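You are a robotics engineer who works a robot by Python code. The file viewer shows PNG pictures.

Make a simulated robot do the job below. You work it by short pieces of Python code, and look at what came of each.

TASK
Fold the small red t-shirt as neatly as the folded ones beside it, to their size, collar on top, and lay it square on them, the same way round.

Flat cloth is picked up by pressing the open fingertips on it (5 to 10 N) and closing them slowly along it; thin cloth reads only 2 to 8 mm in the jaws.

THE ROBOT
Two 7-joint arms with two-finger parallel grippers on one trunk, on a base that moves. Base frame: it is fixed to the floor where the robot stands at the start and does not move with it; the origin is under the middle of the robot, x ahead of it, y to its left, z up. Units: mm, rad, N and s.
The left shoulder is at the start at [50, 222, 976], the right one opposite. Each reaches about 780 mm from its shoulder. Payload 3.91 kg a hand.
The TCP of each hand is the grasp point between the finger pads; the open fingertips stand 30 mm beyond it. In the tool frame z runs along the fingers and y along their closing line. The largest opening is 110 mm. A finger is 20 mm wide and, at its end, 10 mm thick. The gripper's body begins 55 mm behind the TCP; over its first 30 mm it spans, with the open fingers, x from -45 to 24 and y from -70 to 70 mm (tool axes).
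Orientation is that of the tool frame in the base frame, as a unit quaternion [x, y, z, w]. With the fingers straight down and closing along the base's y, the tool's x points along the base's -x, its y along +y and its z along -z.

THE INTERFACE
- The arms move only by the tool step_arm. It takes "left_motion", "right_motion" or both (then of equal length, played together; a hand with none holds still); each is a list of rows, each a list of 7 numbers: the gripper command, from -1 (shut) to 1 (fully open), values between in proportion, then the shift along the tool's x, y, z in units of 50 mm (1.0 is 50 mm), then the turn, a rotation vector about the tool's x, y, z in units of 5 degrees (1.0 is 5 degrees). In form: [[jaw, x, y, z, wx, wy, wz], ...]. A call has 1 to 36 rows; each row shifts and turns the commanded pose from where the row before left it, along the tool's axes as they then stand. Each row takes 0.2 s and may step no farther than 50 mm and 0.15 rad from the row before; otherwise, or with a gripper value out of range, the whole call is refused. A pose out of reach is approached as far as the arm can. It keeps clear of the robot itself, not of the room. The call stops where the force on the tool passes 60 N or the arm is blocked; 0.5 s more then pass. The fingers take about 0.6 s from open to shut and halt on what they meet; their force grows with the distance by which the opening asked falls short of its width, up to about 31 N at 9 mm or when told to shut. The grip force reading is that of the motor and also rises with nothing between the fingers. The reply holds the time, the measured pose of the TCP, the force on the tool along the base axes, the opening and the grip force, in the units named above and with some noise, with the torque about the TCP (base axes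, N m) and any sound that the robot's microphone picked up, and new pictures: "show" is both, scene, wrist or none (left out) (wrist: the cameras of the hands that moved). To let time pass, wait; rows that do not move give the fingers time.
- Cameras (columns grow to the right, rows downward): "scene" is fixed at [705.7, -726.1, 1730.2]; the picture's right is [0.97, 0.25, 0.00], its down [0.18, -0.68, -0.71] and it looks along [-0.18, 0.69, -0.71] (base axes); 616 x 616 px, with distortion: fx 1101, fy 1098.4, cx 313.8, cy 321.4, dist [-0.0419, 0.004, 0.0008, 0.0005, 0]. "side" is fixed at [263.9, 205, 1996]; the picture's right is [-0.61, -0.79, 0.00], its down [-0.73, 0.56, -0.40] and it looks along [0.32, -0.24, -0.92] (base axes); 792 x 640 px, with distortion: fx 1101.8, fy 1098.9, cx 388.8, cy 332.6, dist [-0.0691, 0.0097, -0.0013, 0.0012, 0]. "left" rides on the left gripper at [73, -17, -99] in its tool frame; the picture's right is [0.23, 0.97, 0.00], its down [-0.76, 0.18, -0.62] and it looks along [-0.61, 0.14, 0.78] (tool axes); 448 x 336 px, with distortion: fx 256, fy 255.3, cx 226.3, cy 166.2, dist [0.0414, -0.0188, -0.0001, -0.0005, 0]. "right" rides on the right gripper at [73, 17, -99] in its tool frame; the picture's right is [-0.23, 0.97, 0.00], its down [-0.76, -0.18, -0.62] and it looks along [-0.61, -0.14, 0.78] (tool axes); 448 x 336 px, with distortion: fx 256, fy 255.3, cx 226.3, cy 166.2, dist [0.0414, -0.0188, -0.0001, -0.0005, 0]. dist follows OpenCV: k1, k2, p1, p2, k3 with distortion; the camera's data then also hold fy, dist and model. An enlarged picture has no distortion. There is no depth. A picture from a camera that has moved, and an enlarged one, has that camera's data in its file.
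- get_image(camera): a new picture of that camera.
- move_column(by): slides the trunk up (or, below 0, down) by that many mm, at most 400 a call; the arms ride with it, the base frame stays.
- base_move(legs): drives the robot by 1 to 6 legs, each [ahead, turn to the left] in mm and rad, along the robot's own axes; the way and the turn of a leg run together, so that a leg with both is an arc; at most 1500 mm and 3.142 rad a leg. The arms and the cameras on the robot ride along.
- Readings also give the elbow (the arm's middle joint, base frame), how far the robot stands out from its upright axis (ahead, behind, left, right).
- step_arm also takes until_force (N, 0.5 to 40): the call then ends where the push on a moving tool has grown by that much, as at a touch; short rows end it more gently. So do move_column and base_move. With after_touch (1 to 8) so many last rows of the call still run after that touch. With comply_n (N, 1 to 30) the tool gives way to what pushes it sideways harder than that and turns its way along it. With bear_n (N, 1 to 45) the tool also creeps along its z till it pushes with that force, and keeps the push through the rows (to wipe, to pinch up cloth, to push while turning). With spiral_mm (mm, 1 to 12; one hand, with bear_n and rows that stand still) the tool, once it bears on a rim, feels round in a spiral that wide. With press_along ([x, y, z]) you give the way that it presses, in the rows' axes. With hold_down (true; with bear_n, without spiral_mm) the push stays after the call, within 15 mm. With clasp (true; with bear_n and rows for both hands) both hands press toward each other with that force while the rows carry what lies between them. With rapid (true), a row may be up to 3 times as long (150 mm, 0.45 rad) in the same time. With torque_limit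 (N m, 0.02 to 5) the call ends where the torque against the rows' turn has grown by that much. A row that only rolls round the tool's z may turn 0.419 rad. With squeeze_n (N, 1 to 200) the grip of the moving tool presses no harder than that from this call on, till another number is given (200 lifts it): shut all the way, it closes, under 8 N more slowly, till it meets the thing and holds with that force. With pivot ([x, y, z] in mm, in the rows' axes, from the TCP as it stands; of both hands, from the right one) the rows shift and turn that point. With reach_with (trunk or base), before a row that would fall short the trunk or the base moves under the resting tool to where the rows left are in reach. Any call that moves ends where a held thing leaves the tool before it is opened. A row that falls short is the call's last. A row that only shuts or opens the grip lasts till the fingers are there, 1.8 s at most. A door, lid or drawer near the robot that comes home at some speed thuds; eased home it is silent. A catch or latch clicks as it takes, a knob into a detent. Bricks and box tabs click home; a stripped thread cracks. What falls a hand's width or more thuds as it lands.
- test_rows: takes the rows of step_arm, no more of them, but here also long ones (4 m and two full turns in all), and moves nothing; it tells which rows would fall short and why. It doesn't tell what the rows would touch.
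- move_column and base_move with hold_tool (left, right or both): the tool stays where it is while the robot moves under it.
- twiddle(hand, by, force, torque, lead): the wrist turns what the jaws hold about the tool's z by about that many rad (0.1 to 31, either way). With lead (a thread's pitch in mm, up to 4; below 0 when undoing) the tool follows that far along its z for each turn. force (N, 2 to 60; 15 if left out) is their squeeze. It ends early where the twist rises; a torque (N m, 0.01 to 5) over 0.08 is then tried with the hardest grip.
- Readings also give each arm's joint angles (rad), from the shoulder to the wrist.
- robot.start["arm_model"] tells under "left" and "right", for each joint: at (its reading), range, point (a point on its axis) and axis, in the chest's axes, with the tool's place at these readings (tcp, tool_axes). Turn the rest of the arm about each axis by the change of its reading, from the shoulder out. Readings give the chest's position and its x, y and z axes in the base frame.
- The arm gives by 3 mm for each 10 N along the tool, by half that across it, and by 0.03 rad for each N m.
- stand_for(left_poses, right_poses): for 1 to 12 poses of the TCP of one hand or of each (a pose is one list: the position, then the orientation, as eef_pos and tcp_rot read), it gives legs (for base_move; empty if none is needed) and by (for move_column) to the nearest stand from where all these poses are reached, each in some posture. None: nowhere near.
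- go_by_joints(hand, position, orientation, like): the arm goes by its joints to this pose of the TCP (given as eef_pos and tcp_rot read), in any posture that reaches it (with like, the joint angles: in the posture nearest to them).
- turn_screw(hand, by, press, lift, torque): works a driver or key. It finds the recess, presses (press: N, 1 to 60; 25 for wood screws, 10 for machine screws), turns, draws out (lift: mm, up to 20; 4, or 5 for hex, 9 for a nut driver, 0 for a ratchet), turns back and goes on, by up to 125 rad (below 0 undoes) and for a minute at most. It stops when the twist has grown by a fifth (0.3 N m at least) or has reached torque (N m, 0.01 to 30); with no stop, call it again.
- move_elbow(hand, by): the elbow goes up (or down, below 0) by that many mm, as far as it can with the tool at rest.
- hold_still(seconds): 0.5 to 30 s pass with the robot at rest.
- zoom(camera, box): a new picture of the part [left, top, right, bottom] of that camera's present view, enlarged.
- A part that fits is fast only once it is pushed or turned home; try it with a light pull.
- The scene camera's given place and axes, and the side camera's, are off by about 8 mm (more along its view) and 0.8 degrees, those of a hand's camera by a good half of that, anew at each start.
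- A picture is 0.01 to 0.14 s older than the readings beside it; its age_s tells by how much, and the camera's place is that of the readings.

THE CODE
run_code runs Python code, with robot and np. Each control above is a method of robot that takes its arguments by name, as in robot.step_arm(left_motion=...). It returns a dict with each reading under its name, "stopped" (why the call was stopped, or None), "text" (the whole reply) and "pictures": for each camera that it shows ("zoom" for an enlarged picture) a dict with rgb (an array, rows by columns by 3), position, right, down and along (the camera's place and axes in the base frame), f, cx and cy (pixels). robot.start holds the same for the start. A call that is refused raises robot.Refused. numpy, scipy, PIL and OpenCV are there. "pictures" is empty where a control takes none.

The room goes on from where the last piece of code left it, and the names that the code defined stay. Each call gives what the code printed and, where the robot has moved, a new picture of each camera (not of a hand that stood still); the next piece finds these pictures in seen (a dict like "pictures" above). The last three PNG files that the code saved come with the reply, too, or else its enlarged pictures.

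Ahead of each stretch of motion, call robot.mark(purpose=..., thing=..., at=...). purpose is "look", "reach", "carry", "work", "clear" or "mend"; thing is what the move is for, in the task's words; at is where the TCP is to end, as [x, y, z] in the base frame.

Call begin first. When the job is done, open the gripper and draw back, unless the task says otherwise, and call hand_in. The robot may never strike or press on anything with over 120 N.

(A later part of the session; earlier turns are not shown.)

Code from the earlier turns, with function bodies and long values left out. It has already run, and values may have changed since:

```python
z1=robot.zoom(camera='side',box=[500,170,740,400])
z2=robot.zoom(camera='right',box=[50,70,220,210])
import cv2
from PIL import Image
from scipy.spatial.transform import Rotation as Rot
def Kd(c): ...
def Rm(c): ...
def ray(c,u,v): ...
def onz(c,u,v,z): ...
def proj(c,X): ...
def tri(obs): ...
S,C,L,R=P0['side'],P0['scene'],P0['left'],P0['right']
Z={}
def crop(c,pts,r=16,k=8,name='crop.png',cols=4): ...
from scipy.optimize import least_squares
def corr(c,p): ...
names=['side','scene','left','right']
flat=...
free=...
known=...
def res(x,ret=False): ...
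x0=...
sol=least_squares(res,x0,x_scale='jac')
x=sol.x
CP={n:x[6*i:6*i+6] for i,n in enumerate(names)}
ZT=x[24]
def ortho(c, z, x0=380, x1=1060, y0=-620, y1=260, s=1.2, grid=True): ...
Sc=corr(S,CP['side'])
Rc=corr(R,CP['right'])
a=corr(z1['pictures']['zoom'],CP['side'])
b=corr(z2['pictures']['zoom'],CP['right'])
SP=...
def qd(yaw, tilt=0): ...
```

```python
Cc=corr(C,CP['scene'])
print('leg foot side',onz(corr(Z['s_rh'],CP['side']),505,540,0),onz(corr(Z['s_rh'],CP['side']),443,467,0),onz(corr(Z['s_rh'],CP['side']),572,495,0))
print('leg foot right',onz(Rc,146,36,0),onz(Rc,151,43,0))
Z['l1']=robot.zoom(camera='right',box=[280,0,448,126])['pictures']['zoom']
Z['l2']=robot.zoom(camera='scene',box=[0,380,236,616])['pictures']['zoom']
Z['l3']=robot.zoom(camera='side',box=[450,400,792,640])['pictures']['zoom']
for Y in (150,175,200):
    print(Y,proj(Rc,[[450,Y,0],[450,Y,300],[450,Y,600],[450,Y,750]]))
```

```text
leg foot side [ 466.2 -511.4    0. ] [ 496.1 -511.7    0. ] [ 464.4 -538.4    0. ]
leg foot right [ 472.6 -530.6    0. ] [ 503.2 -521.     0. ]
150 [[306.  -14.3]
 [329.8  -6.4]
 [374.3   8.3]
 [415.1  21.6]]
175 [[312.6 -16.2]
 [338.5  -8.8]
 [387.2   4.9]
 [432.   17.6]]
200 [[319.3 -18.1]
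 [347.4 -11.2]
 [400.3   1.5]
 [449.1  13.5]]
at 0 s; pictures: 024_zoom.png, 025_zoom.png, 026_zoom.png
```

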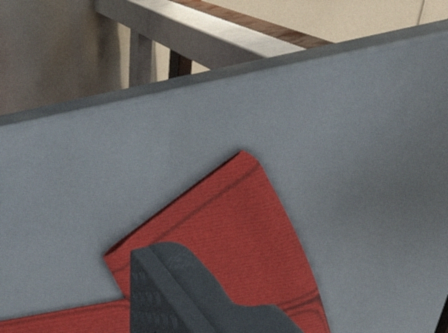

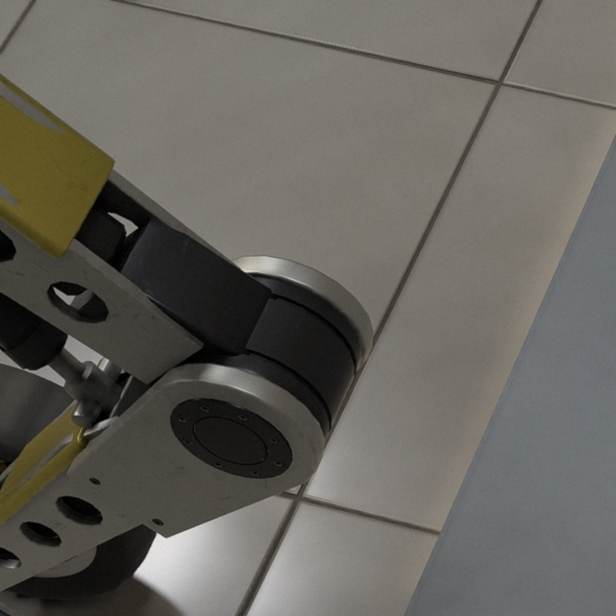

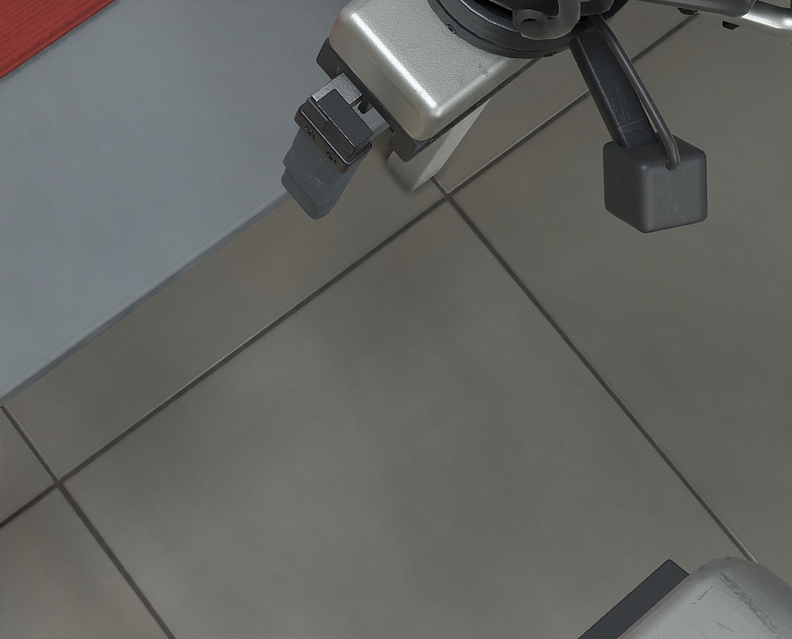

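```python
def ony(c,u,v,y):
    o,r=ray(c,u,v); return o+r*(y-o[1])/r[1]
c2=corr(Z['l2'],CP['scene'])
for y in (-40,-60): print('knee',ony(c2,230,438,y),ony(c2,325,440,y))
print('wheel',onz(c2,150,540,60),onz(c2,80,600,0))
c3=corr(Z['l3'],CP['side'])
for z in (100,200,300): print(z,onz(c3,730,557,z),onz(c3,670,560,z))
def pose(p,yaw,tilt=0): return list(p)+list(qd(yaw,tilt).as_quat())
LP=[pose([628,122,826],90),pose([620,122,1010],90),pose([470,122,830],90,30),pose([640,122,826],90),pose([620,122,830],90,-30),pose([480,-47,826],180),pose([480,-47,1070],180),pose([640,-300,1070],90),pose([470,-300,860],90,30)]
RP=[pose([618,-222,826],-90),pose([610,-222,1010],-90),pose([460,-222,830],-90,30),pose([630,-222,826],-90),pose([610,-222,830],-90,-30),pose([620,-47,826],180),pose([620,-47,1070],180),pose([640,-436,1070],90),pose([470,-436,860],90,30)]
print(robot.stand_for(left_poses=LP,right_poses=RP))
print(robot.stand_for(left_poses=LP[:7],right_poses=RP[:7]))
import inspect
print([m for m in dir(robot) if not m.startswith('_')])
r=robot.test_rows(left_motion=[[0,-2,0,2,0,0,0]]);print(r)
```

```text
knee [239.3 -40.  570.6] [290.1 -40.  588.1]
knee [253.1 -60.  604.7] [302.4 -60.  621.6]
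wheel [ 13.  171.8  60. ] [-38.8 148.5   0. ]
100 [ 105.3 -476.2  100. ] [ 130.4 -439.3  100. ]
200 [ 113.6 -440.3  200. ] [ 137.3 -405.4  200. ]
300 [ 121.9 -404.5  300. ] [ 144.3 -371.5  300. ]
{'stopped': None, 'text': 'legs: None\nby: None', 'legs': None, 'by': None, 'pictures': {}}
{'stopped': None, 'text': 'legs: [[150.0, 0.0]]\nby: 200.0', 'legs': [[150.0, 0.0]], 'by': 200.0, 'pictures': {}}
['Refused', 'start']
{'stopped': None, 'text': 'every row is in reach', 'every row is in reach': '', 'pictures': {}}
at 0 s; pictures: scene, side
```

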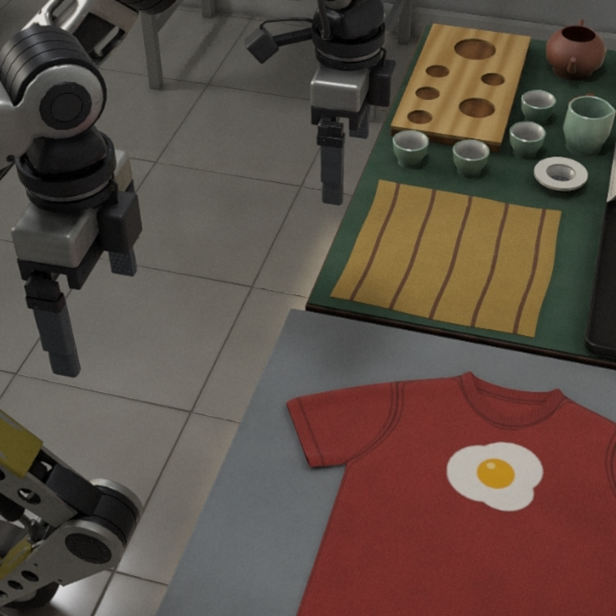

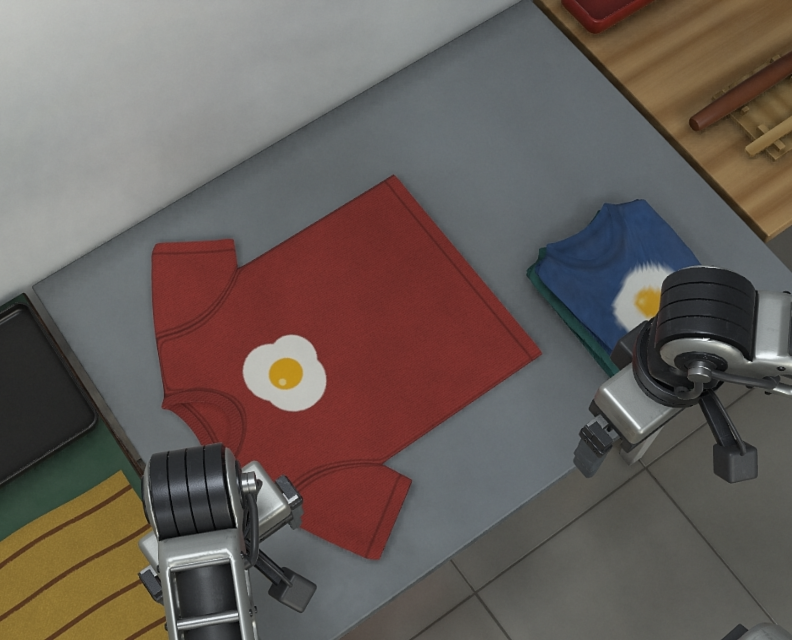

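```python
AM=robot.start['arm_model']
def fk(h,q,full=False):
    m=AM[h];Rr=np.eye(3);t=np.zeros(3);P=[]
    for i in range(7):
        a=np.array(m['axis'][i]);a=a/np.linalg.norm(a);p=np.array(m['point'][i])
        P.append(Rr@p+t)
        Ri=Rot.from_rotvec(a*(q[i]-m['at'][i])).as_matrix()
        t=Rr@(p-Ri@p)+t;Rr=Rr@Ri
    T=Rr@np.array(m['tcp'])+t;Ro=Rr@np.array(m['tool_axes']).T
    return (T,Ro,P) if full else (T,Ro)
def ik(h,p,Rt,q0,w=0.5):
    lo,hi=np.array(AM[h]['range']).T;lo=lo+0.05;hi=hi-0.05
    def f(q):
        T,Ro=fk(h,q);return np.r_[T-p,200*Rot.from_matrix(Ro@Rt.T).as_rotvec(),w*(q-q0)]
    s=least_squares(f,np.clip(q0,lo+1e-6,hi-1e-6),bounds=(lo,hi),max_nfev=60)
    return s.x,np.linalg.norm(s.fun[:6])
def chk(h,poses,st,verbose=False):
    bx,by,th,up=st;Rb=Rot.from_euler('z',th,degrees=True).as_matrix();q=np.array(AM[h]['at']);out=[]
    for P_ in poses:
        p=Rb.T@(np.array(P_[:3])-[bx,by,976.3+up]);Rt=Rb.T@Rot.from_quat(P_[3:]).as_matrix()
        q,e=ik(h,p,Rt,q);out.append(round(e))
        if verbose: print(np.round(P_[:3]),round(e),np.round(q*100),np.round(Rb@fk(h,q,True)[2][3]+[bx,by,976.3+up]))
    return out
LP2=LP[:5]+[pose([520,30,900],135)]+LP[5:7]+[pose([560,-170,1070],135)]+LP[7:]
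RP2=RP[:5]+[pose([620,-130,900],-135)]+RP[5:7]+[pose([630,-240,1070],135)]+RP[7:]
for st in [(150,0,0,200),(150,-100,0,150),(150,-170,0,150),(150,-170,0,230),(170,-90,-20,200),(170,-100,-30,200),(150,-60,-20,200),(200,-170,0,200)]:
    print(st,chk('left',LP2,st),chk('right',RP2,st))
```

```text
(150, 0, 0, 200) [0, 0, 0, 0, 0, 0, 0, 0, 0, 109, 83] [0, 0, 10, 0, 0, 0, 0, 0, 0, 0, 0]
(150, -100, 0, 150) [0, 0, 13, 0, 0, 0, 0, 0, 0, 48, 15] [0, 0, 0, 0, 0, 0, 0, 0, 0, 0, 0]
(150, -170, 0, 150) [0, 0, 3, 0, 0, 0, 0, 0, 0, 6, 0] [0, 0, 0, 0, 0, 0, 0, 0, 0, 0, 23]
(150, -170, 0, 230) [0, 0, 0, 0, 0, 0, 0, 0, 0, 0, 0] [0, 0, 0, 0, 0, 0, 3, 0, 0, 0, 1]
(170, -90, -20, 200) [0, 0, 34, 0, 0, 0, 0, 0, 0, 0, 0] [0, 0, 0, 0, 11, 0, 22, 16, 0, 0, 0]
(170, -100, -30, 200) [0, 0, 56, 0, 0, 12, 0, 17, 0, 0, 0] [0, 0, 0, 0, 47, 18, 67, 63, 0, 0, 0]
(150, -60, -20, 200) [0, 0, 35, 0, 0, 0, 0, 0, 0, 0, 0] [0, 0, 0, 0, 21, 0, 16, 9, 0, 0, 0]
(200, -170, 0, 200) [0, 0, 1, 0, 0, 0, 0, 0, 0, 0, 0] [0, 0, 0, 0, 0, 0, 0, 0, 0, 0, 30]
at 0 s; pictures: none, as the robot has not moved
```

```python
from scipy.spatial.transform import Slerp
def Q(yaw,tilt=0,lean=0):
    # lean: about the closing axis (tool y); >0 leans the hand away from its camera side
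    return qd(yaw,tilt)*Rot.from_euler('y',lean,degrees=True)
print(Q(0,0,10).apply([0,0,1]),'camera side',Q(0).apply([1,0,0]))
def tp(tip,Rr): return list(np.array(tip,float)-Rr.apply([0,0,30]))+list(Rr.as_quat())
T=797
LP3=[tp([628,122,T],Q(90)),tp([680,122,T+155],Q(90)),tp([580,122,T+80],Q(90,15)),tp([495,122,T+12],Q(90,28)),tp([643,122,T],Q(90)),tp([485,122,T+150],Q(90)),tp([623,122,T+12],Q(90,-25)),
 tp([540,40,T+70],Q(135)),tp([490,-47,T],Q(180,0,8)),tp([500,-47,T+230],Q(180,0,8)),tp([570,-190,T+240],Q(135,5,8)),tp([660,-300,T+222],Q(90,15,8)),tp([560,-300,T+130],Q(90,22,8)),tp([470,-300,T+50],Q(90,28,8))]
RP3=[tp([618,-222,T],Q(-90)),tp([680,-222,T+155],Q(-90)),tp([580,-222,T+80],Q(-90,15)),tp([495,-222,T+12],Q(-90,28)),tp([643,-222,T],Q(-90)),tp([485,-222,T+150],Q(-90)),tp([623,-222,T+12],Q(-90,-25)),
 tp([630,-130,T+70],Q(-135)),tp([628,-47,T],Q(180,0,-8)),tp([638,-47,T+230],Q(180,0,-8)),tp([667,-287,T+240],Q(135,5,-8)),tp([660,-438,T+222],Q(90,15,-8)),tp([560,-438,T+130],Q(90,22,-8)),tp([470,-438,T+50],Q(90,28,-8))]
for st in [(150,-130,0,200),(165,-150,0,200),(165,-150,0,240),(180,-130,0,220),(150,-150,0,200),(165,-120,0,220)]:
    print(st,chk('left',LP3,st),chk('right',RP3,st))
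chk('left',LP3,(165,-130,0,220),True);chk('right',RP3,(165,-130,0,220),True)
```

```text
[-0.2  0.  -1. ] camera side [-1.  0.  0.]
(150, -130, 0, 200) [0, 0, 0, 0, 0, 0, 0, 0, 0, 0, 0, 0, 0, 0] [0, 0, 0, 0, 0, 0, 0, 0, 0, 0, 0, 0, 0, 0]
(165, -150, 0, 200) [0, 0, 0, 0, 0, 0, 0, 0, 0, 0, 0, 0, 0, 0] [0, 0, 0, 0, 0, 0, 0, 0, 0, 0, 0, 0, 0, 5]
(165, -150, 0, 240) [0, 0, 0, 4, 0, 0, 0, 0, 0, 0, 0, 0, 0, 0] [0, 0, 0, 0, 0, 0, 0, 0, 5, 0, 0, 0, 0, 0]
(180, -130, 0, 220) [0, 0, 0, 7, 0, 0, 0, 0, 0, 0, 0, 0, 0, 0] [0, 0, 0, 0, 0, 0, 0, 0, 0, 0, 0, 0, 0, 0]
(150, -150, 0, 200) [0, 0, 0, 0, 0, 0, 0, 0, 0, 0, 0, 0, 0, 0] [0, 0, 0, 0, 0, 0, 0, 0, 5, 0, 0, 0, 0, 0]
(165, -120, 0, 220) [0, 0, 0, 5, 0, 0, 0, 0, 0, 0, 0, 0, 0, 0] [0, 0, 0, 0, 0, 0, 0, 0, 0, 0, 0, 0, 0, 0]
[628. 122. 827.] 0 [ 174.   59. -250.  152. -132.   76.  -81.] [ 469.  247. 1223.]
[680. 122. 982.] 0 [ 200.   61. -236.  144. -112.  113.  -99.] [ 450.  252. 1287.]
[572. 122. 906.] 0 [ 191.   96. -238.  209. -196.   91.  -32.] [ 391.  328. 1243.]
[481. 122. 835.] 3 [   9.  116.  -83.  234. -281.  118.  -41.] [ 241.  360. 1067.]
[643. 122. 827.] 0 [  59.   51.  -57.  145. -243.  173. -114.] [377. 229. 986.]
[485. 122. 977.] 0 [  58.  100.  -55.  231. -186.  196.  -58.] [ 322.  337. 1064.]
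[636. 122. 836.] 0 [  92.   45.  -90.   98. -208.  191. -120.] [ 442.  206. 1039.]
[540.  40. 897.] 0 [  57.   59.  -73.  201. -227.  196.   14.] [364. 248. 990.]
[486. -47. 827.] 0 [  26.   34.  -84.  206. -281.  188.   95.] [301. 177. 923.]
[ 496.  -47. 1057.] 0 [ 132.   51. -114.  223. -171.  196.  162.] [ 478.  221. 1139.]
[ 564. -187. 1066.] 0 [ 146.   12. -127.  172. -183.  176.   74.] [ 512.  108. 1170.]
[ 652. -296. 1048.] 0 [ 154.  -26. -140.  101. -189.  149.  -34.] [ 497.   -4. 1192.]
[ 549. -296.  955.] 0 [ 136.  -18. -160.  152. -218.  148.   13.] [ 497.   19. 1135.]
[ 456. -296.  873.] 0 [ 118.  -27. -186.  167. -246.  153.   45.] [ 474.   -5. 1084.]
[ 618. -222.  827.] 0 [ 175.   14. -252.  148. -118.   70.  -50.] [ 510. -381. 1232.]
[ 680. -222.  982.] 0 [ 196.   22. -230.  134. -100.  110.  -74.] [ 492. -404. 1294.]
[ 572. -222.  906.] 0 [ 187.   37. -230.  200. -187.   92.   14.] [ 489. -447. 1267.]
[ 481. -222.  835.] 0 [ 152.   32. -236.  224. -261.  130.   72.] [ 501. -433. 1167.]
[ 643. -222.  827.] 0 [ 135.   37. -185.  135. -170.  118.  -53.] [ 492. -441. 1129.]
[ 485. -222.  977.] 0 [ 164.   61. -175.  220. -161.  142.    2.] [ 470. -507. 1210.]
[ 636. -222.  836.] 0 [ 126.   17. -170.   84. -141.  158.  -91.] [ 497. -384. 1105.]
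[ 630. -130.  897.] 0 [ 136.   18. -164.  134. -175.  142.   40.] [ 505. -386. 1134.]
[632. -47. 827.] 0 [ 120.  -25. -162.   64. -171.  140.   91.] [ 479. -259. 1093.]
[ 642.  -47. 1057.] 0 [ 160.  -17. -142.   86. -152.  177.  105.] [ 505. -282. 1208.]
[ 667. -290. 1067.] 0 [ 155.   61. -134.  147. -154.  172.  165.] [ 470. -508. 1195.]
[ 652. -442. 1048.] 0 [ 144.  113. -129.  175. -163.  144.  216.] [ 358. -613. 1183.]
[ 549. -442.  955.] 0 [ 122.  149. -147.  222. -192.  102.  236.] [ 258. -647. 1183.]
[ 456. -442.  873.] 0 [ 102.  166. -180.  241. -266.   67.  277.] [ 207. -650. 1196.]
at 0 s; pictures: none, as the robot has not moved
```

```python
robot.mark(purpose='reach',thing='small red t-shirt',at=[654,62,1068])
r=robot.move_column(by=190,hold_tool='both');print(r['text'])
a_=float(np.arctan2(-130,150))
r=robot.base_move(legs=[[0,a_],[198.5,0],[0,-a_]]);print(r['text']);last=r
```

```text
t: 3.4
left_eef_pos: [503.6, 192.2, 1066.8]
left_tcp_rot: [0.001, 1.0, 0.0, -0.001]
left_contact_force: [-1.2, 0.3, -0.2]
left_wrist_torque: [-0.08, -0.14, 0.01]
left_width: 110.0
left_finger_force: 0.1
left_joint angles: [2.232, 0.492, -2.321, 1.456, -0.932, 1.309, -2.491]
left_elbow: [271.0, 350.0, 1320.0]
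right_eef_pos: [375.4, -145.8, 1132.3]
right_tcp_rot: [0.0, 1.0, 0.0, 0.0]
right_contact_force: [0.2, -0.6, -0.1]
right_wrist_torque: [0.06, -0.11, 0.01]
right_width: 110.0
right_finger_force: 0.0
right_joint angles: [2.646, 0.508, -2.361, 1.918, -0.733, 1.271, -2.25]
right_elbow: [190.0, -355.0, 1394.0]
trunk travel left (down, up): [-408.0, 74.0]
robot x, y, heading: [1.0, 1.2, 0.003]
stands out: [550.0, 290.0, 420.0, 430.0]
chest position: [-0.0, 0.0, 1165.7]
chest axes: [[1.0, 0.0, 0.0], [0.0, 1.0, 0.0], [0.0, 0.0, 1.0]]
t: 9.1
left_eef_pos: [654.0, 59.9, 1067.5]
left_tcp_rot: [0.003, 1.0, 0.0, -0.001]
left_contact_force: [-0.3, 0.2, 0.1]
left_wrist_torque: [-0.13, 0.03, -0.02]
left_width: 110.0
left_finger_force: 0.2
left_joint angles: [2.232, 0.494, -2.318, 1.454, -0.934, 1.311, -2.491]
left_elbow: [421.0, 219.0, 1320.0]
right_eef_pos: [524.5, -277.9, 1133.5]
right_tcp_rot: [0.002, 1.0, 0.0, 0.0]
right_contact_force: [-0.5, 0.1, 0.5]
right_wrist_torque: [-0.01, -0.01, 0.0]
right_width: 110.0
right_finger_force: 0.0
right_joint angles: [2.646, 0.51, -2.36, 1.915, -0.733, 1.276, -2.251]
right_elbow: [337.0, -487.0, 1393.0]
trunk travel left (down, up): [-408.0, 75.0]
robot x, y, heading: [151.7, -131.0, -0.003]
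stands out: [550.0, 290.0, 420.0, 430.0]
chest position: [149.4, -130.3, 1165.6]
chest axes: [[1.0, -0.0039, 0.0], [0.0039, 1.0, -0.0002], [0.0, 0.0002, 1.0]]
at 9 s; pictures: scene, right, left, side
```

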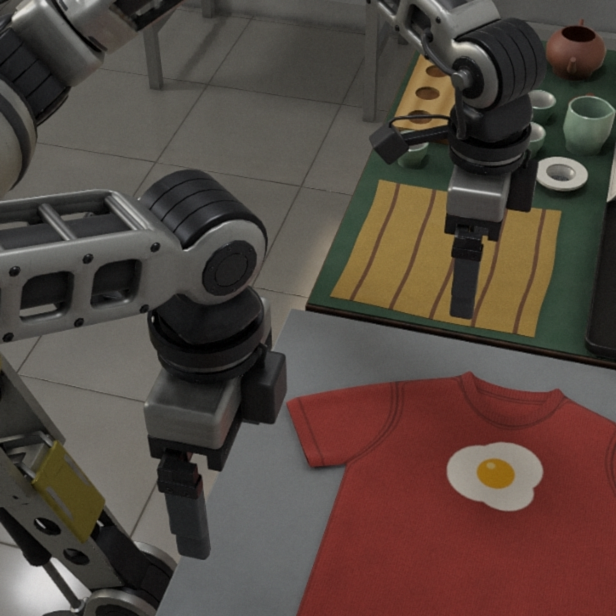

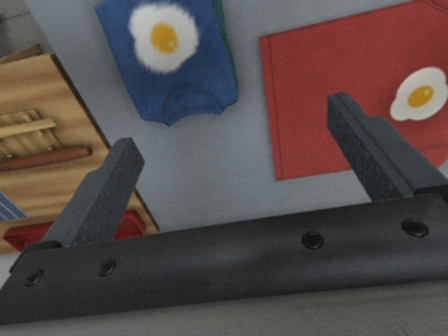

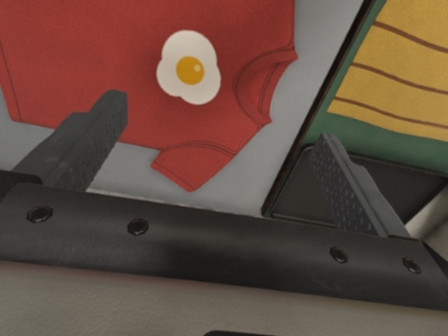

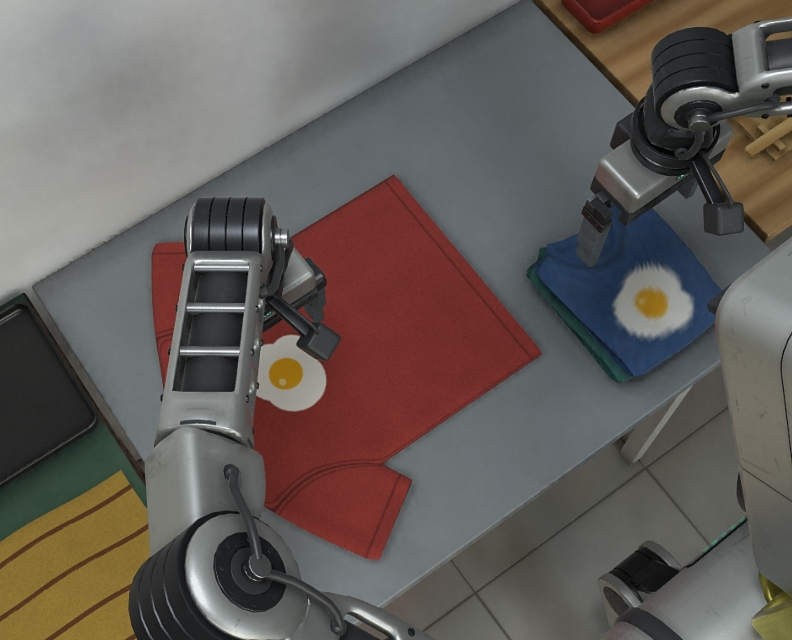

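```python
P1=dict(seen)
def cam(n,src=None): return corr((src or seen)[n],CP[n])
for n,uv in [('right',(421,96)),('right',(259,37)),('right',(276,181)),('left',(190,70.5)),('left',(298,57)),('left',(272,122)),('left',(12,120))]:
    print(n,onz(cam(n),*uv,ZT))
zs=corr(robot.zoom(camera='side',box=[510,180,750,400])['pictures']['zoom'],CP['side'])
Image.fromarray(np.hstack([ortho(zs,825,420,700,-520,-240,2),ortho(cam('right'),825,420,700,-520,-240,2)])).save('o1.png')
Image.fromarray(np.hstack([ortho(cam('left'),ZT,520,900,-60,200,2),ortho(cam('scene'),ZT,520,900,-60,200,2)])).save('o2.png')

def jaw(w): return float(np.clip(-1+2*w/110,-1,1))
def cur(h):
    Rr=Rot.from_quat(last[h+'_tcp_rot']);return np.array(last[h+'_eef_pos'],float)+Rr.apply([0,0,30]),Rr
from scipy.interpolate import PchipInterpolator
from scipy.spatial.transform import RotationSpline
def path(start,wps,w0,ease=True):
    # start=(tip,R); wps=[(row_index,tip,R,width)], returns list of (tip,R,width), one a row
    ks=[0]+[w[0] for w in wps];N=ks[-1]
    Pp=PchipInterpolator(ks,np.array([start[0]]+[w[1] for w in wps],float));Sl=Slerp(ks,Rot.concatenate([start[1]]+[w[2] for w in wps]))
    W=[w0]+[w[3] for w in wps]
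    v=np.ones(N)
    if ease and N>=6: v[0]=v[-1]=0.45;v[1]=v[-2]=0.85
    t=np.minimum(np.cumsum(v)/v.sum()*N,N)
    return [(Pp(s),Sl(s),float(np.interp(s,ks,W))) for s in t]
def rows(start,pl):
    p=start[0]-start[1].apply([0,0,30]);Rr=start[1];out=[]
    for tip,R2,w in pl:
        p2=tip-R2.apply([0,0,30]);d=Rr.inv().apply(p2-p);rv=(Rr.inv()*R2).as_rotvec()
        out.append([jaw(w)]+[float(x) for x in d/50]+[float(x) for x in np.degrees(rv)/5]);p,Rr=p2,R2
    return out
def mx(rw): a=np.array(rw);return round(np.linalg.norm(a[:,1:4],axis=1).max()*50,1),round(np.linalg.norm(a[:,4:],axis=1).max()*0.0873,3)
def show(r):
    for h in('left','right'):
        t,Rr=cur(h);print(h,'tip',t,'z',np.round(Rr.apply([0,0,1])*100),'F',r[h+'_contact_force'],'w',r[h+'_width'],'g',r[h+'_finger_force'],'q',r[h+'_joint angles'],'elb',r[h+'_elbow'])
    print('t',r['t'],'stopped',r['stopped'],'chest',r['chest position'])
def plan(Lw,Rw,w0,st=None,ease=True):
    k={}
    for h,W in(('left',Lw),('right',Rw)):
        if W: s=st[h] if st else cur(h);k[h+'_motion']=rows(s,path(s,W,w0,ease))
    return k
def go(k,**kw):
    global last
    last=robot.step_arm(**k,**kw);show(last)
    ex=[l for l in last['text'].split('\n') if not l.startswith(('left_','right_','t:','trunk','robot x','stands','chest'))]
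    print(ex);return last
YW=-1.5
k=plan([(12,[627,122,T+15],Q(90+YW),42)],[(12,[618,-221,T+15],Q(-90+YW),42)],110)
print([mx(v) for v in k.values()])
Lw=[(1,[627,122,T],Q(90+YW),42),(2,[680,122,T+155],Q(90),0),(3,[580,122,T+80],Q(90,15),0),(4,[495,122,T+12],Q(90,28),0),(5,[470,122,T+60],Q(90,28),0),(6,[643,122,T],Q(90),0),(7,[485,122,T+150],Q(90),0),(8,[623,122,T+12],Q(90,-25),0)]
Rw=[(1,[618,-221,T],Q(-90+YW),42),(2,[680,-221,T+155],Q(-90),0),(3,[580,-221,T+80],Q(-90,15),0),(4,[495,-221,T+12],Q(-90,28),0),(5,[470,-221,T+60],Q(-90,28),0),(6,[643,-221,T],Q(-90),0),(7,[485,-221,T+150],Q(-90),0),(8,[623,-221,T+12],Q(-90,-25),0)]
print(robot.test_rows(**plan(Lw,Rw,110,ease=False))['text'])
```

```text
right [710.2  23.4 798.8]
right [ 550.9 -234.8  798.8]
right [ 852.  -242.7  798.8]
left [709.   19.4 798.8]
left [658.7 160.6 798.8]
left [760.8 159.1 798.8]
left [ 850.3 -243.5  798.8]
[(np.float64(22.2), np.float64(0.146)), (np.float64(29.4), np.float64(0.15))]
left hand would fall short: row 5 (row 5: joint 4 at its end (1 is at the shoulder); short by 18.0 mm and 0.0 rad; another posture of the arm reaches the last pose; with reach_with the robot looks for a place from which the rows are in reach)
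at 9 s; pictures: scene, side, o1.png, o2.png
```

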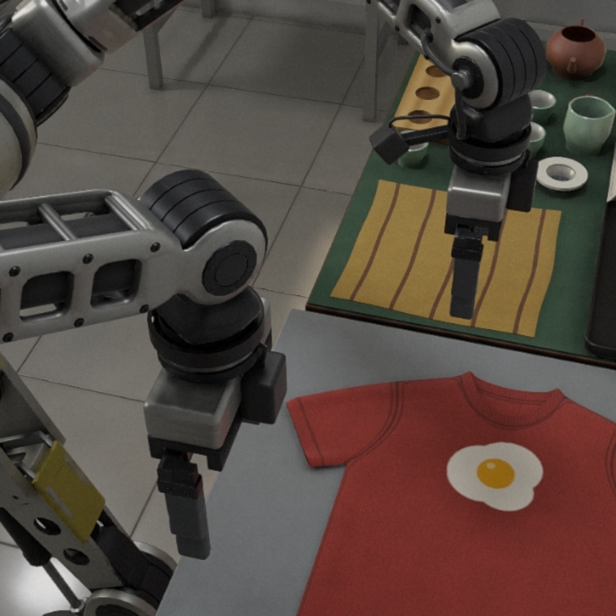

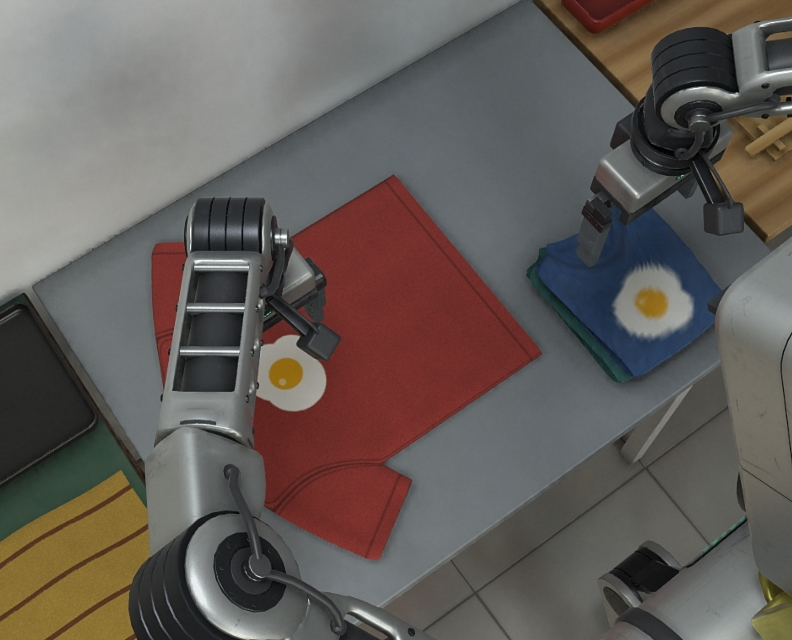

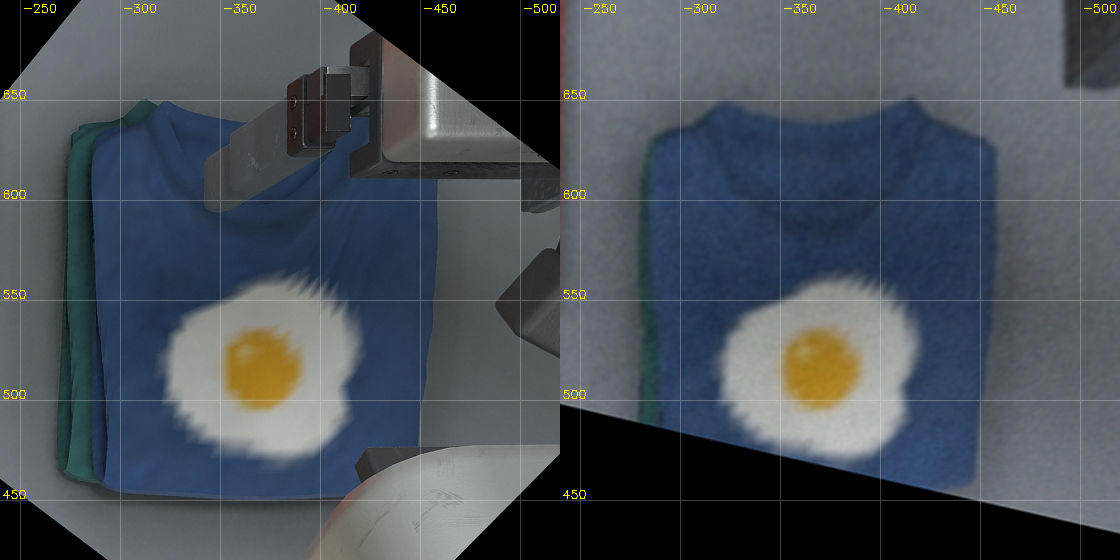

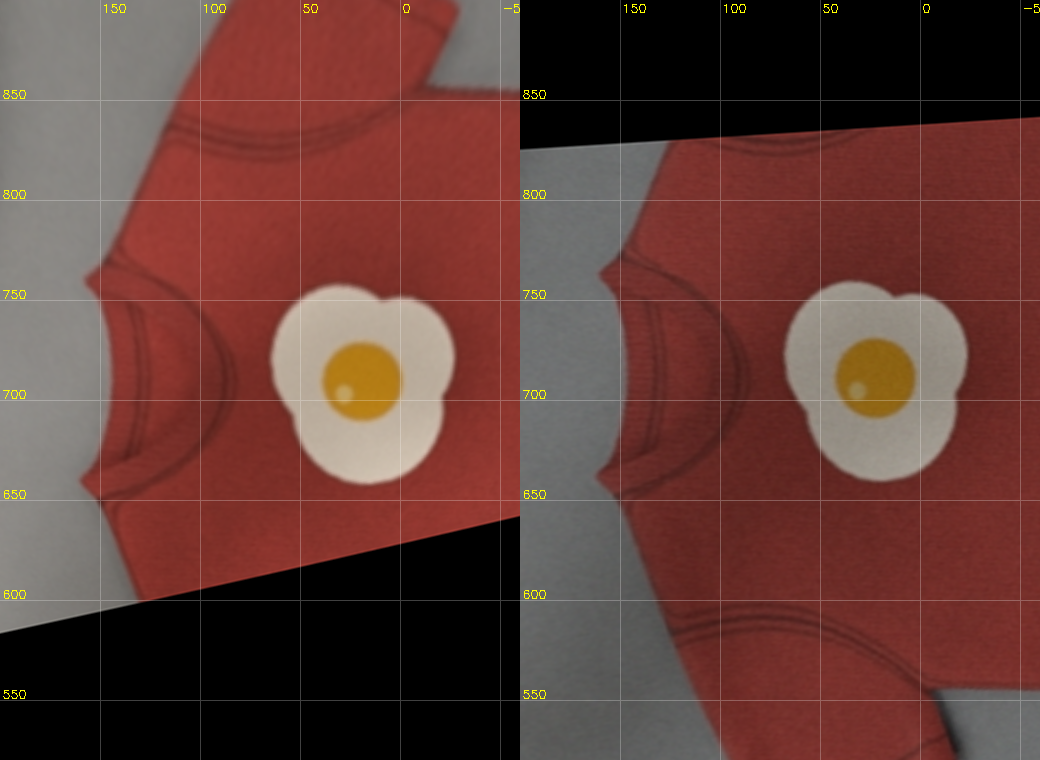

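```python
robot.mark(purpose='reach',thing='small red t-shirt (near fold line, shoulder and hem)',at=[625.5,121,827])
k=plan([(9,[627,116,T+60],Q(80),46),(14,[625.5,121,T+13],Q(90+YW),42)],[(9,[612,-224,T+70],Q(-82),46),(14,[617,-221,T+13],Q(-90+YW),42)],110)
print([mx(v) for v in k.values()])
if max(mx(v)[1] for v in k.values())>0.149:
    k=plan([(11,[627,116,T+60],Q(78),46),(15,[625.5,121,T+13],Q(90+YW),42)],[(11,[612,-224,T+70],Q(-80),46),(15,[617,-221,T+13],Q(-90+YW),42)],110);print([mx(v) for v in k.values()])
t_=robot.test_rows(**k)['text'];print(t_)
if 'every row' in t_: go(k)
```

```text
[(np.float64(28.8), np.float64(0.173)), (np.float64(39.7), np.float64(0.176))]
[(np.float64(22.2), np.float64(0.137)), (np.float64(31.1), np.float64(0.14))]
every row is in reach
left tip [625.4 121.  810.2] z [   0.   -0. -100.] F [0.2, -0.4, 0.7] w 42.0 g 0.0 q [1.686, 0.73, -2.203, 1.55, -1.459, 1.021, -0.829] elb [433.0, 277.0, 1179.0]
right tip [ 617.4 -220.8  810. ] z [  -0.   -0. -100.] F [-0.2, -0.3, 1.2] w 42.0 g 0.1 q [1.677, 0.304, -2.19, 1.482, -1.391, 1.002, -0.457] elb [487.0, -428.0, 1183.0]
t 12.5 stopped None chest [149.3, -130.4, 1163.5]
["left joints allow a turn about the tool's z of: [2.094, -3.84]", "right joints allow a turn about the tool's z of: [3.491, -2.443]"]
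at 12 s; pictures: scene, right, left, side
```

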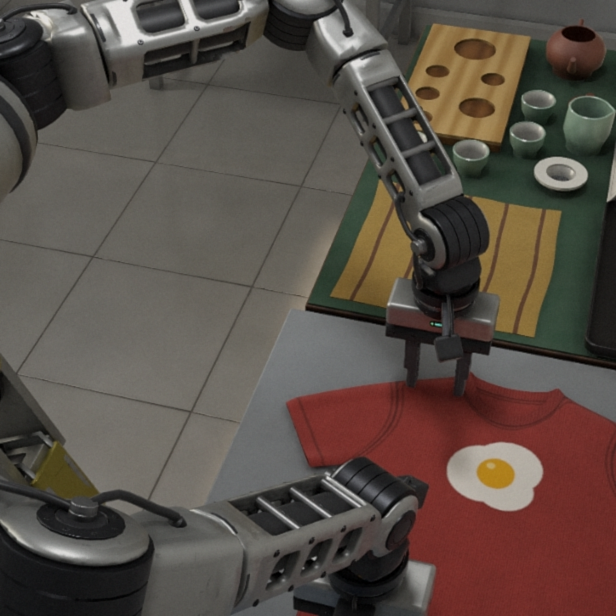

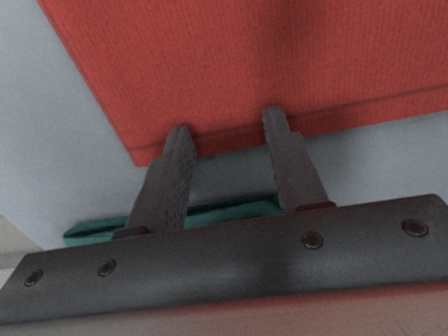

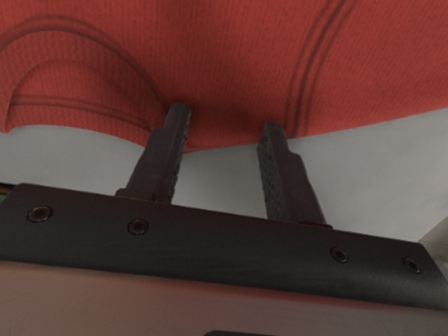

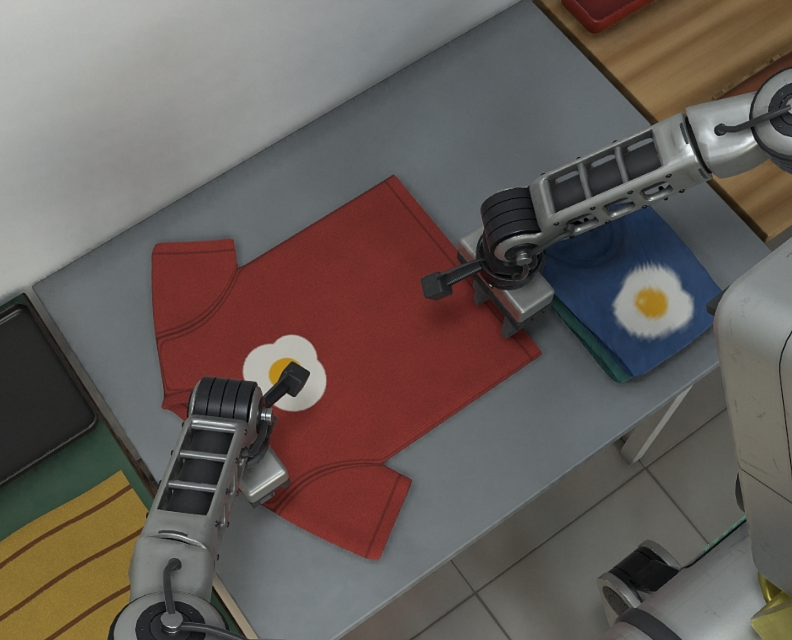

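```python
robot.mark(purpose='work',thing='small red t-shirt (pinch near fold line)',at=[625.5,121,827])
def still(ws): return [[jaw(w),0,0,0,0,0,0] for w in ws]
rw=still([42]*6)
go(dict(left_motion=rw,right_motion=rw),bear_n=7)
```

```text
left tip [625.7 120.8 802.4] z [   1.   -0. -100.] F [-0.7, -0.1, 5.1] w 42.0 g 0.1 q [1.665, 0.723, -2.203, 1.536, -1.468, 1.004, -0.831] elb [435.0, 275.0, 1174.0]
right tip [ 617.4 -220.7  802.7] z [   0.   -0. -100.] F [0.3, -1.0, 6.7] w 42.0 g 0.1 q [1.658, 0.298, -2.194, 1.466, -1.401, 0.99, -0.459] elb [487.0, -426.0, 1178.0]
t 13.9 stopped None chest [148.6, -130.5, 1163.8]
["left joints allow a turn about the tool's z of: [2.094, -3.84]", "right joints allow a turn about the tool's z of: [3.491, -2.443]"]
at 14 s; pictures: scene, right, left, side
```

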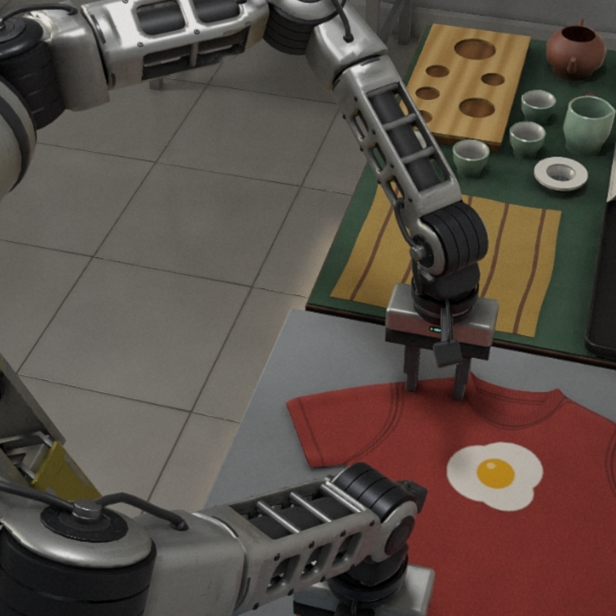

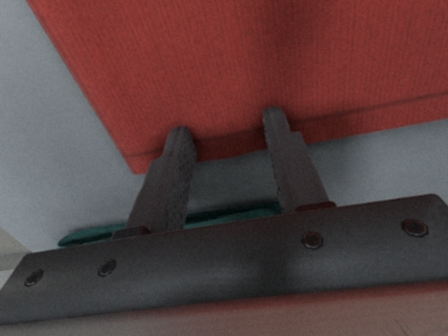

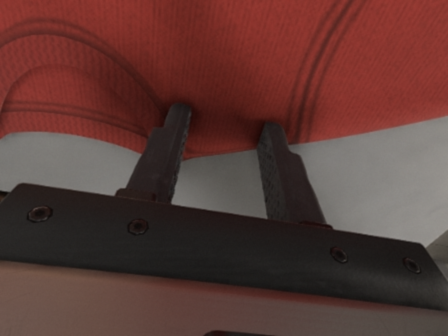

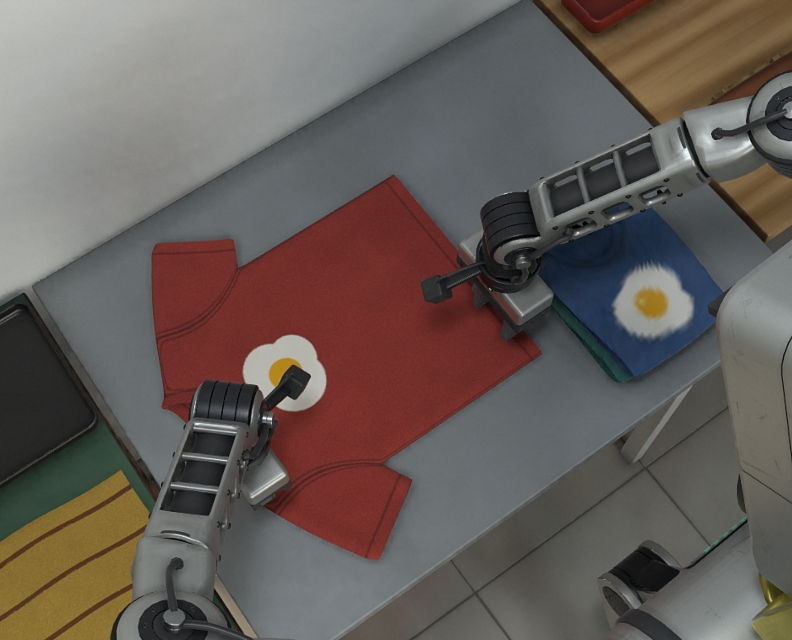

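```python
rw=still([42,42,37,32,27,22,17,12,6,0,0])
go(dict(left_motion=rw,right_motion=rw),bear_n=7)
```

```text
left tip [626.4 119.9 802.3] z [   0.   -1. -100.] F [-1.3, -0.2, 7.2] w 3.8 g 31.3 q [1.662, 0.723, -2.197, 1.529, -1.461, 1.005, -0.84] elb [435.0, 275.0, 1173.0]
right tip [ 617.6 -220.7  802.8] z [   0.    0. -100.] F [0.3, -0.6, 6.8] w 6.2 g 3.6 q [1.658, 0.3, -2.194, 1.468, -1.405, 0.988, -0.459] elb [487.0, -426.0, 1177.0]
t 27.1 stopped None chest [148.4, -130.8, 1163.6]
["left joints allow a turn about the tool's z of: [2.094, -3.84]", "right joints allow a turn about the tool's z of: [3.491, -2.443]"]
at 27 s; pictures: scene, right, left, side
```

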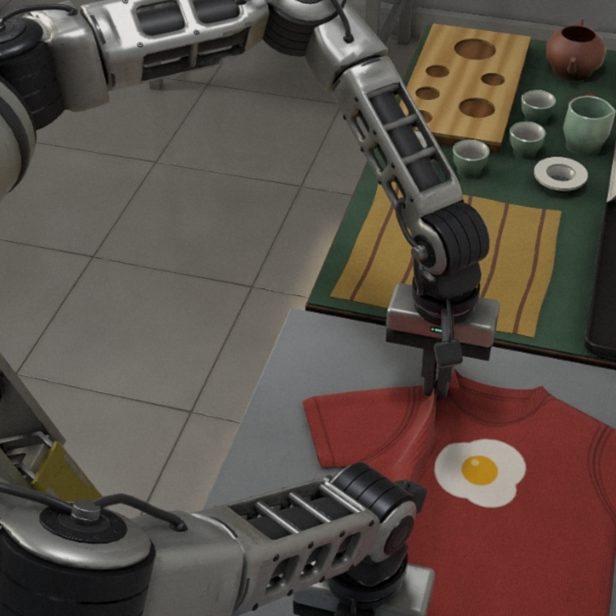

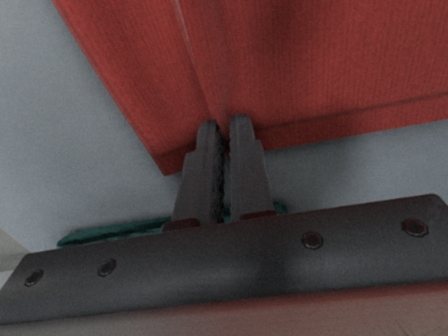

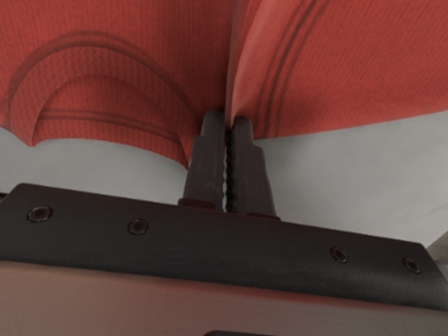

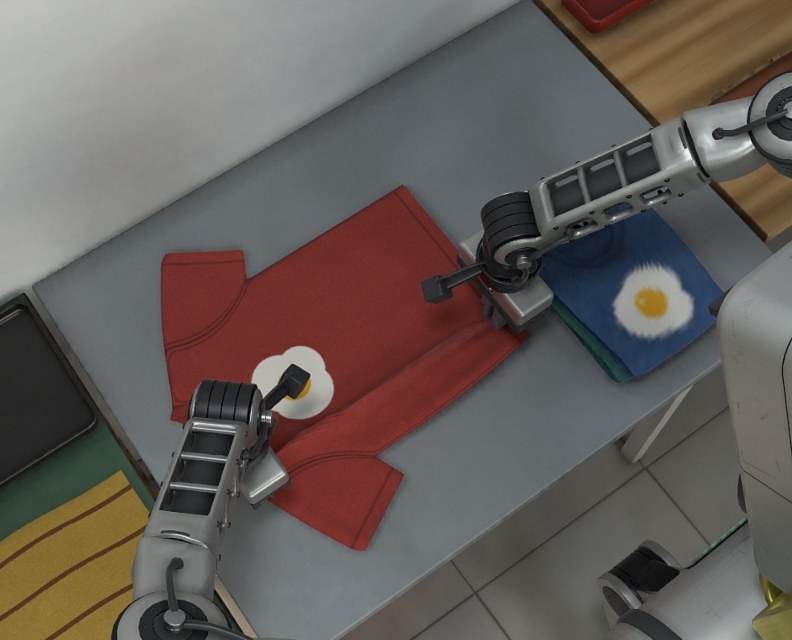

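```python
r=robot.hold_still(seconds=0.5);last=r;show(r)
robot.zoom(camera='right',box=[160,80,300,185]);robot.zoom(camera='left',box=[160,70,300,175])
```

```text
left tip [626.4 119.9 802.3] z [   0.   -1. -100.] F [-1.3, -0.1, 7.2] w 3.8 g 30.7 q [1.662, 0.723, -2.197, 1.529, -1.461, 1.005, -0.84] elb [435.0, 275.0, 1173.0]
right tip [ 617.6 -220.7  802.8] z [   0.    0. -100.] F [0.3, -0.6, 6.8] w 6.2 g 3.7 q [1.658, 0.3, -2.194, 1.468, -1.405, 0.988, -0.459] elb [487.0, -426.0, 1177.0]
t 27.6 stopped None chest [148.4, -130.8, 1163.6]
at 28 s; pictures: scene, side, 045_zoom.png, 046_zoom.png
```

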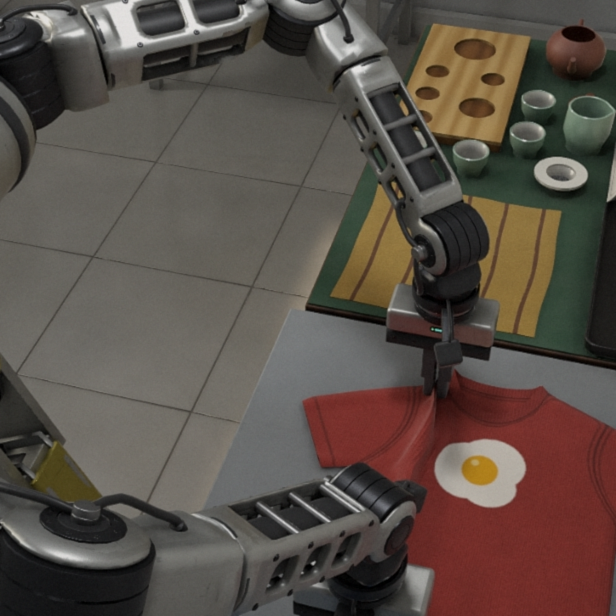

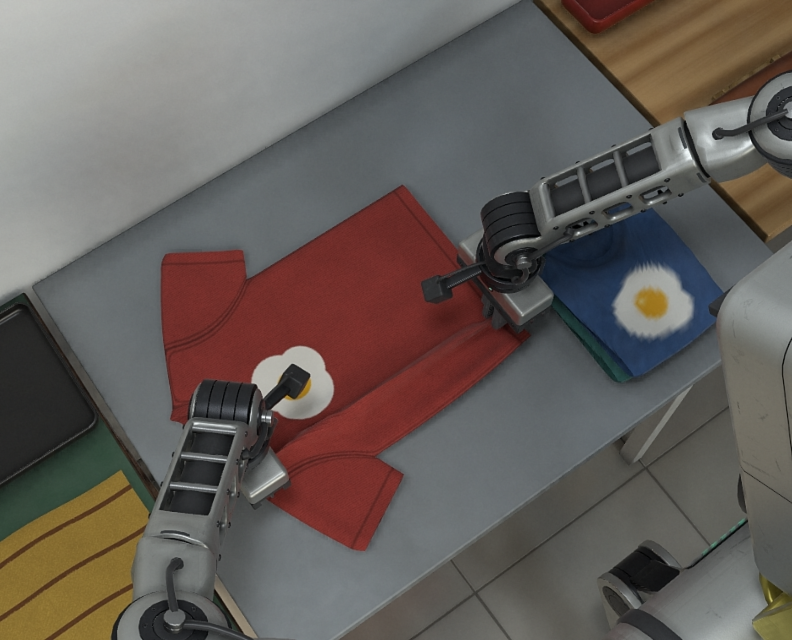

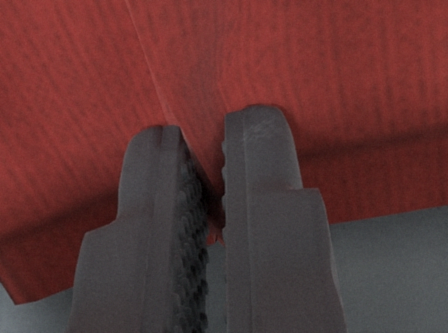

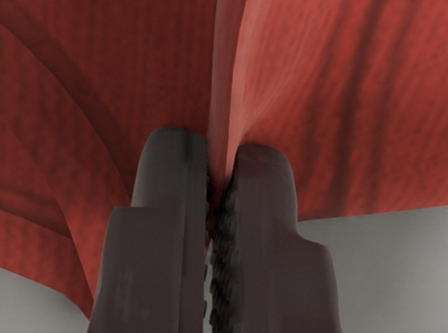

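```python
go(dict(right_motion=still([0,0])))
```

```text
left tip [626.4 119.9 802.3] z [   0.   -1. -100.] F [-1.4, -0.2, 7.2] w 3.8 g 30.7 q [1.662, 0.723, -2.197, 1.529, -1.461, 1.005, -0.84] elb [435.0, 275.0, 1173.0]
right tip [ 617.6 -220.7  802.8] z [   0.    0. -100.] F [0.2, -0.6, 6.7] w 6.2 g 3.3 q [1.658, 0.3, -2.194, 1.468, -1.405, 0.988, -0.459] elb [487.0, -426.0, 1177.0]
t 28.1 stopped None chest [148.4, -130.8, 1163.6]
["right joints allow a turn about the tool's z of: [3.491, -2.443]"]
at 28 s; pictures: scene, side
```

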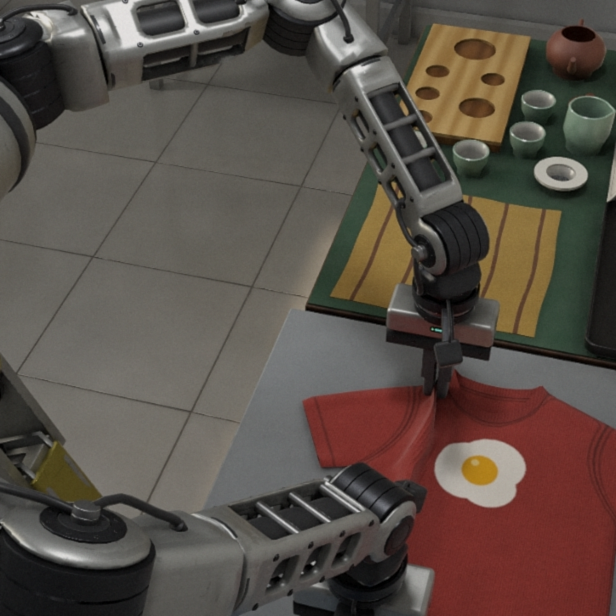

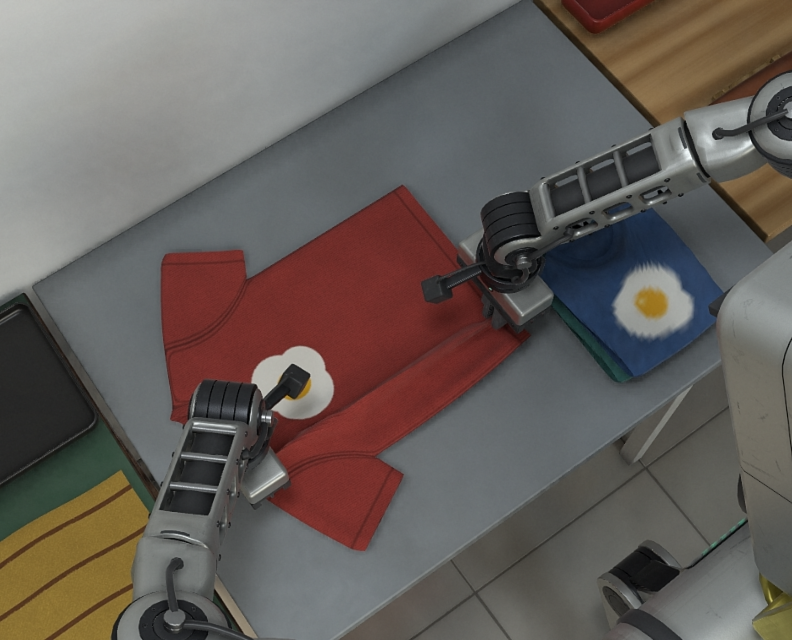

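```python
go(dict(right_motion=still([0,0,0])),squeeze_n=28)
```

```text
left tip [626.4 119.9 802.3] z [   0.   -1. -100.] F [-1.4, -0.2, 7.1] w 3.8 g 31.6 q [1.662, 0.723, -2.197, 1.529, -1.461, 1.005, -0.84] elb [435.0, 275.0, 1173.0]
right tip [ 617.6 -220.7  802.8] z [   0.    0. -100.] F [0.3, -0.6, 6.7] w 6.2 g 3.6 q [1.658, 0.3, -2.194, 1.468, -1.405, 0.988, -0.459] elb [487.0, -426.0, 1177.0]
t 28.8 stopped None chest [148.4, -130.8, 1163.6]
["right joints allow a turn about the tool's z of: [3.491, -2.443]"]
at 29 s; pictures: scene, side
```

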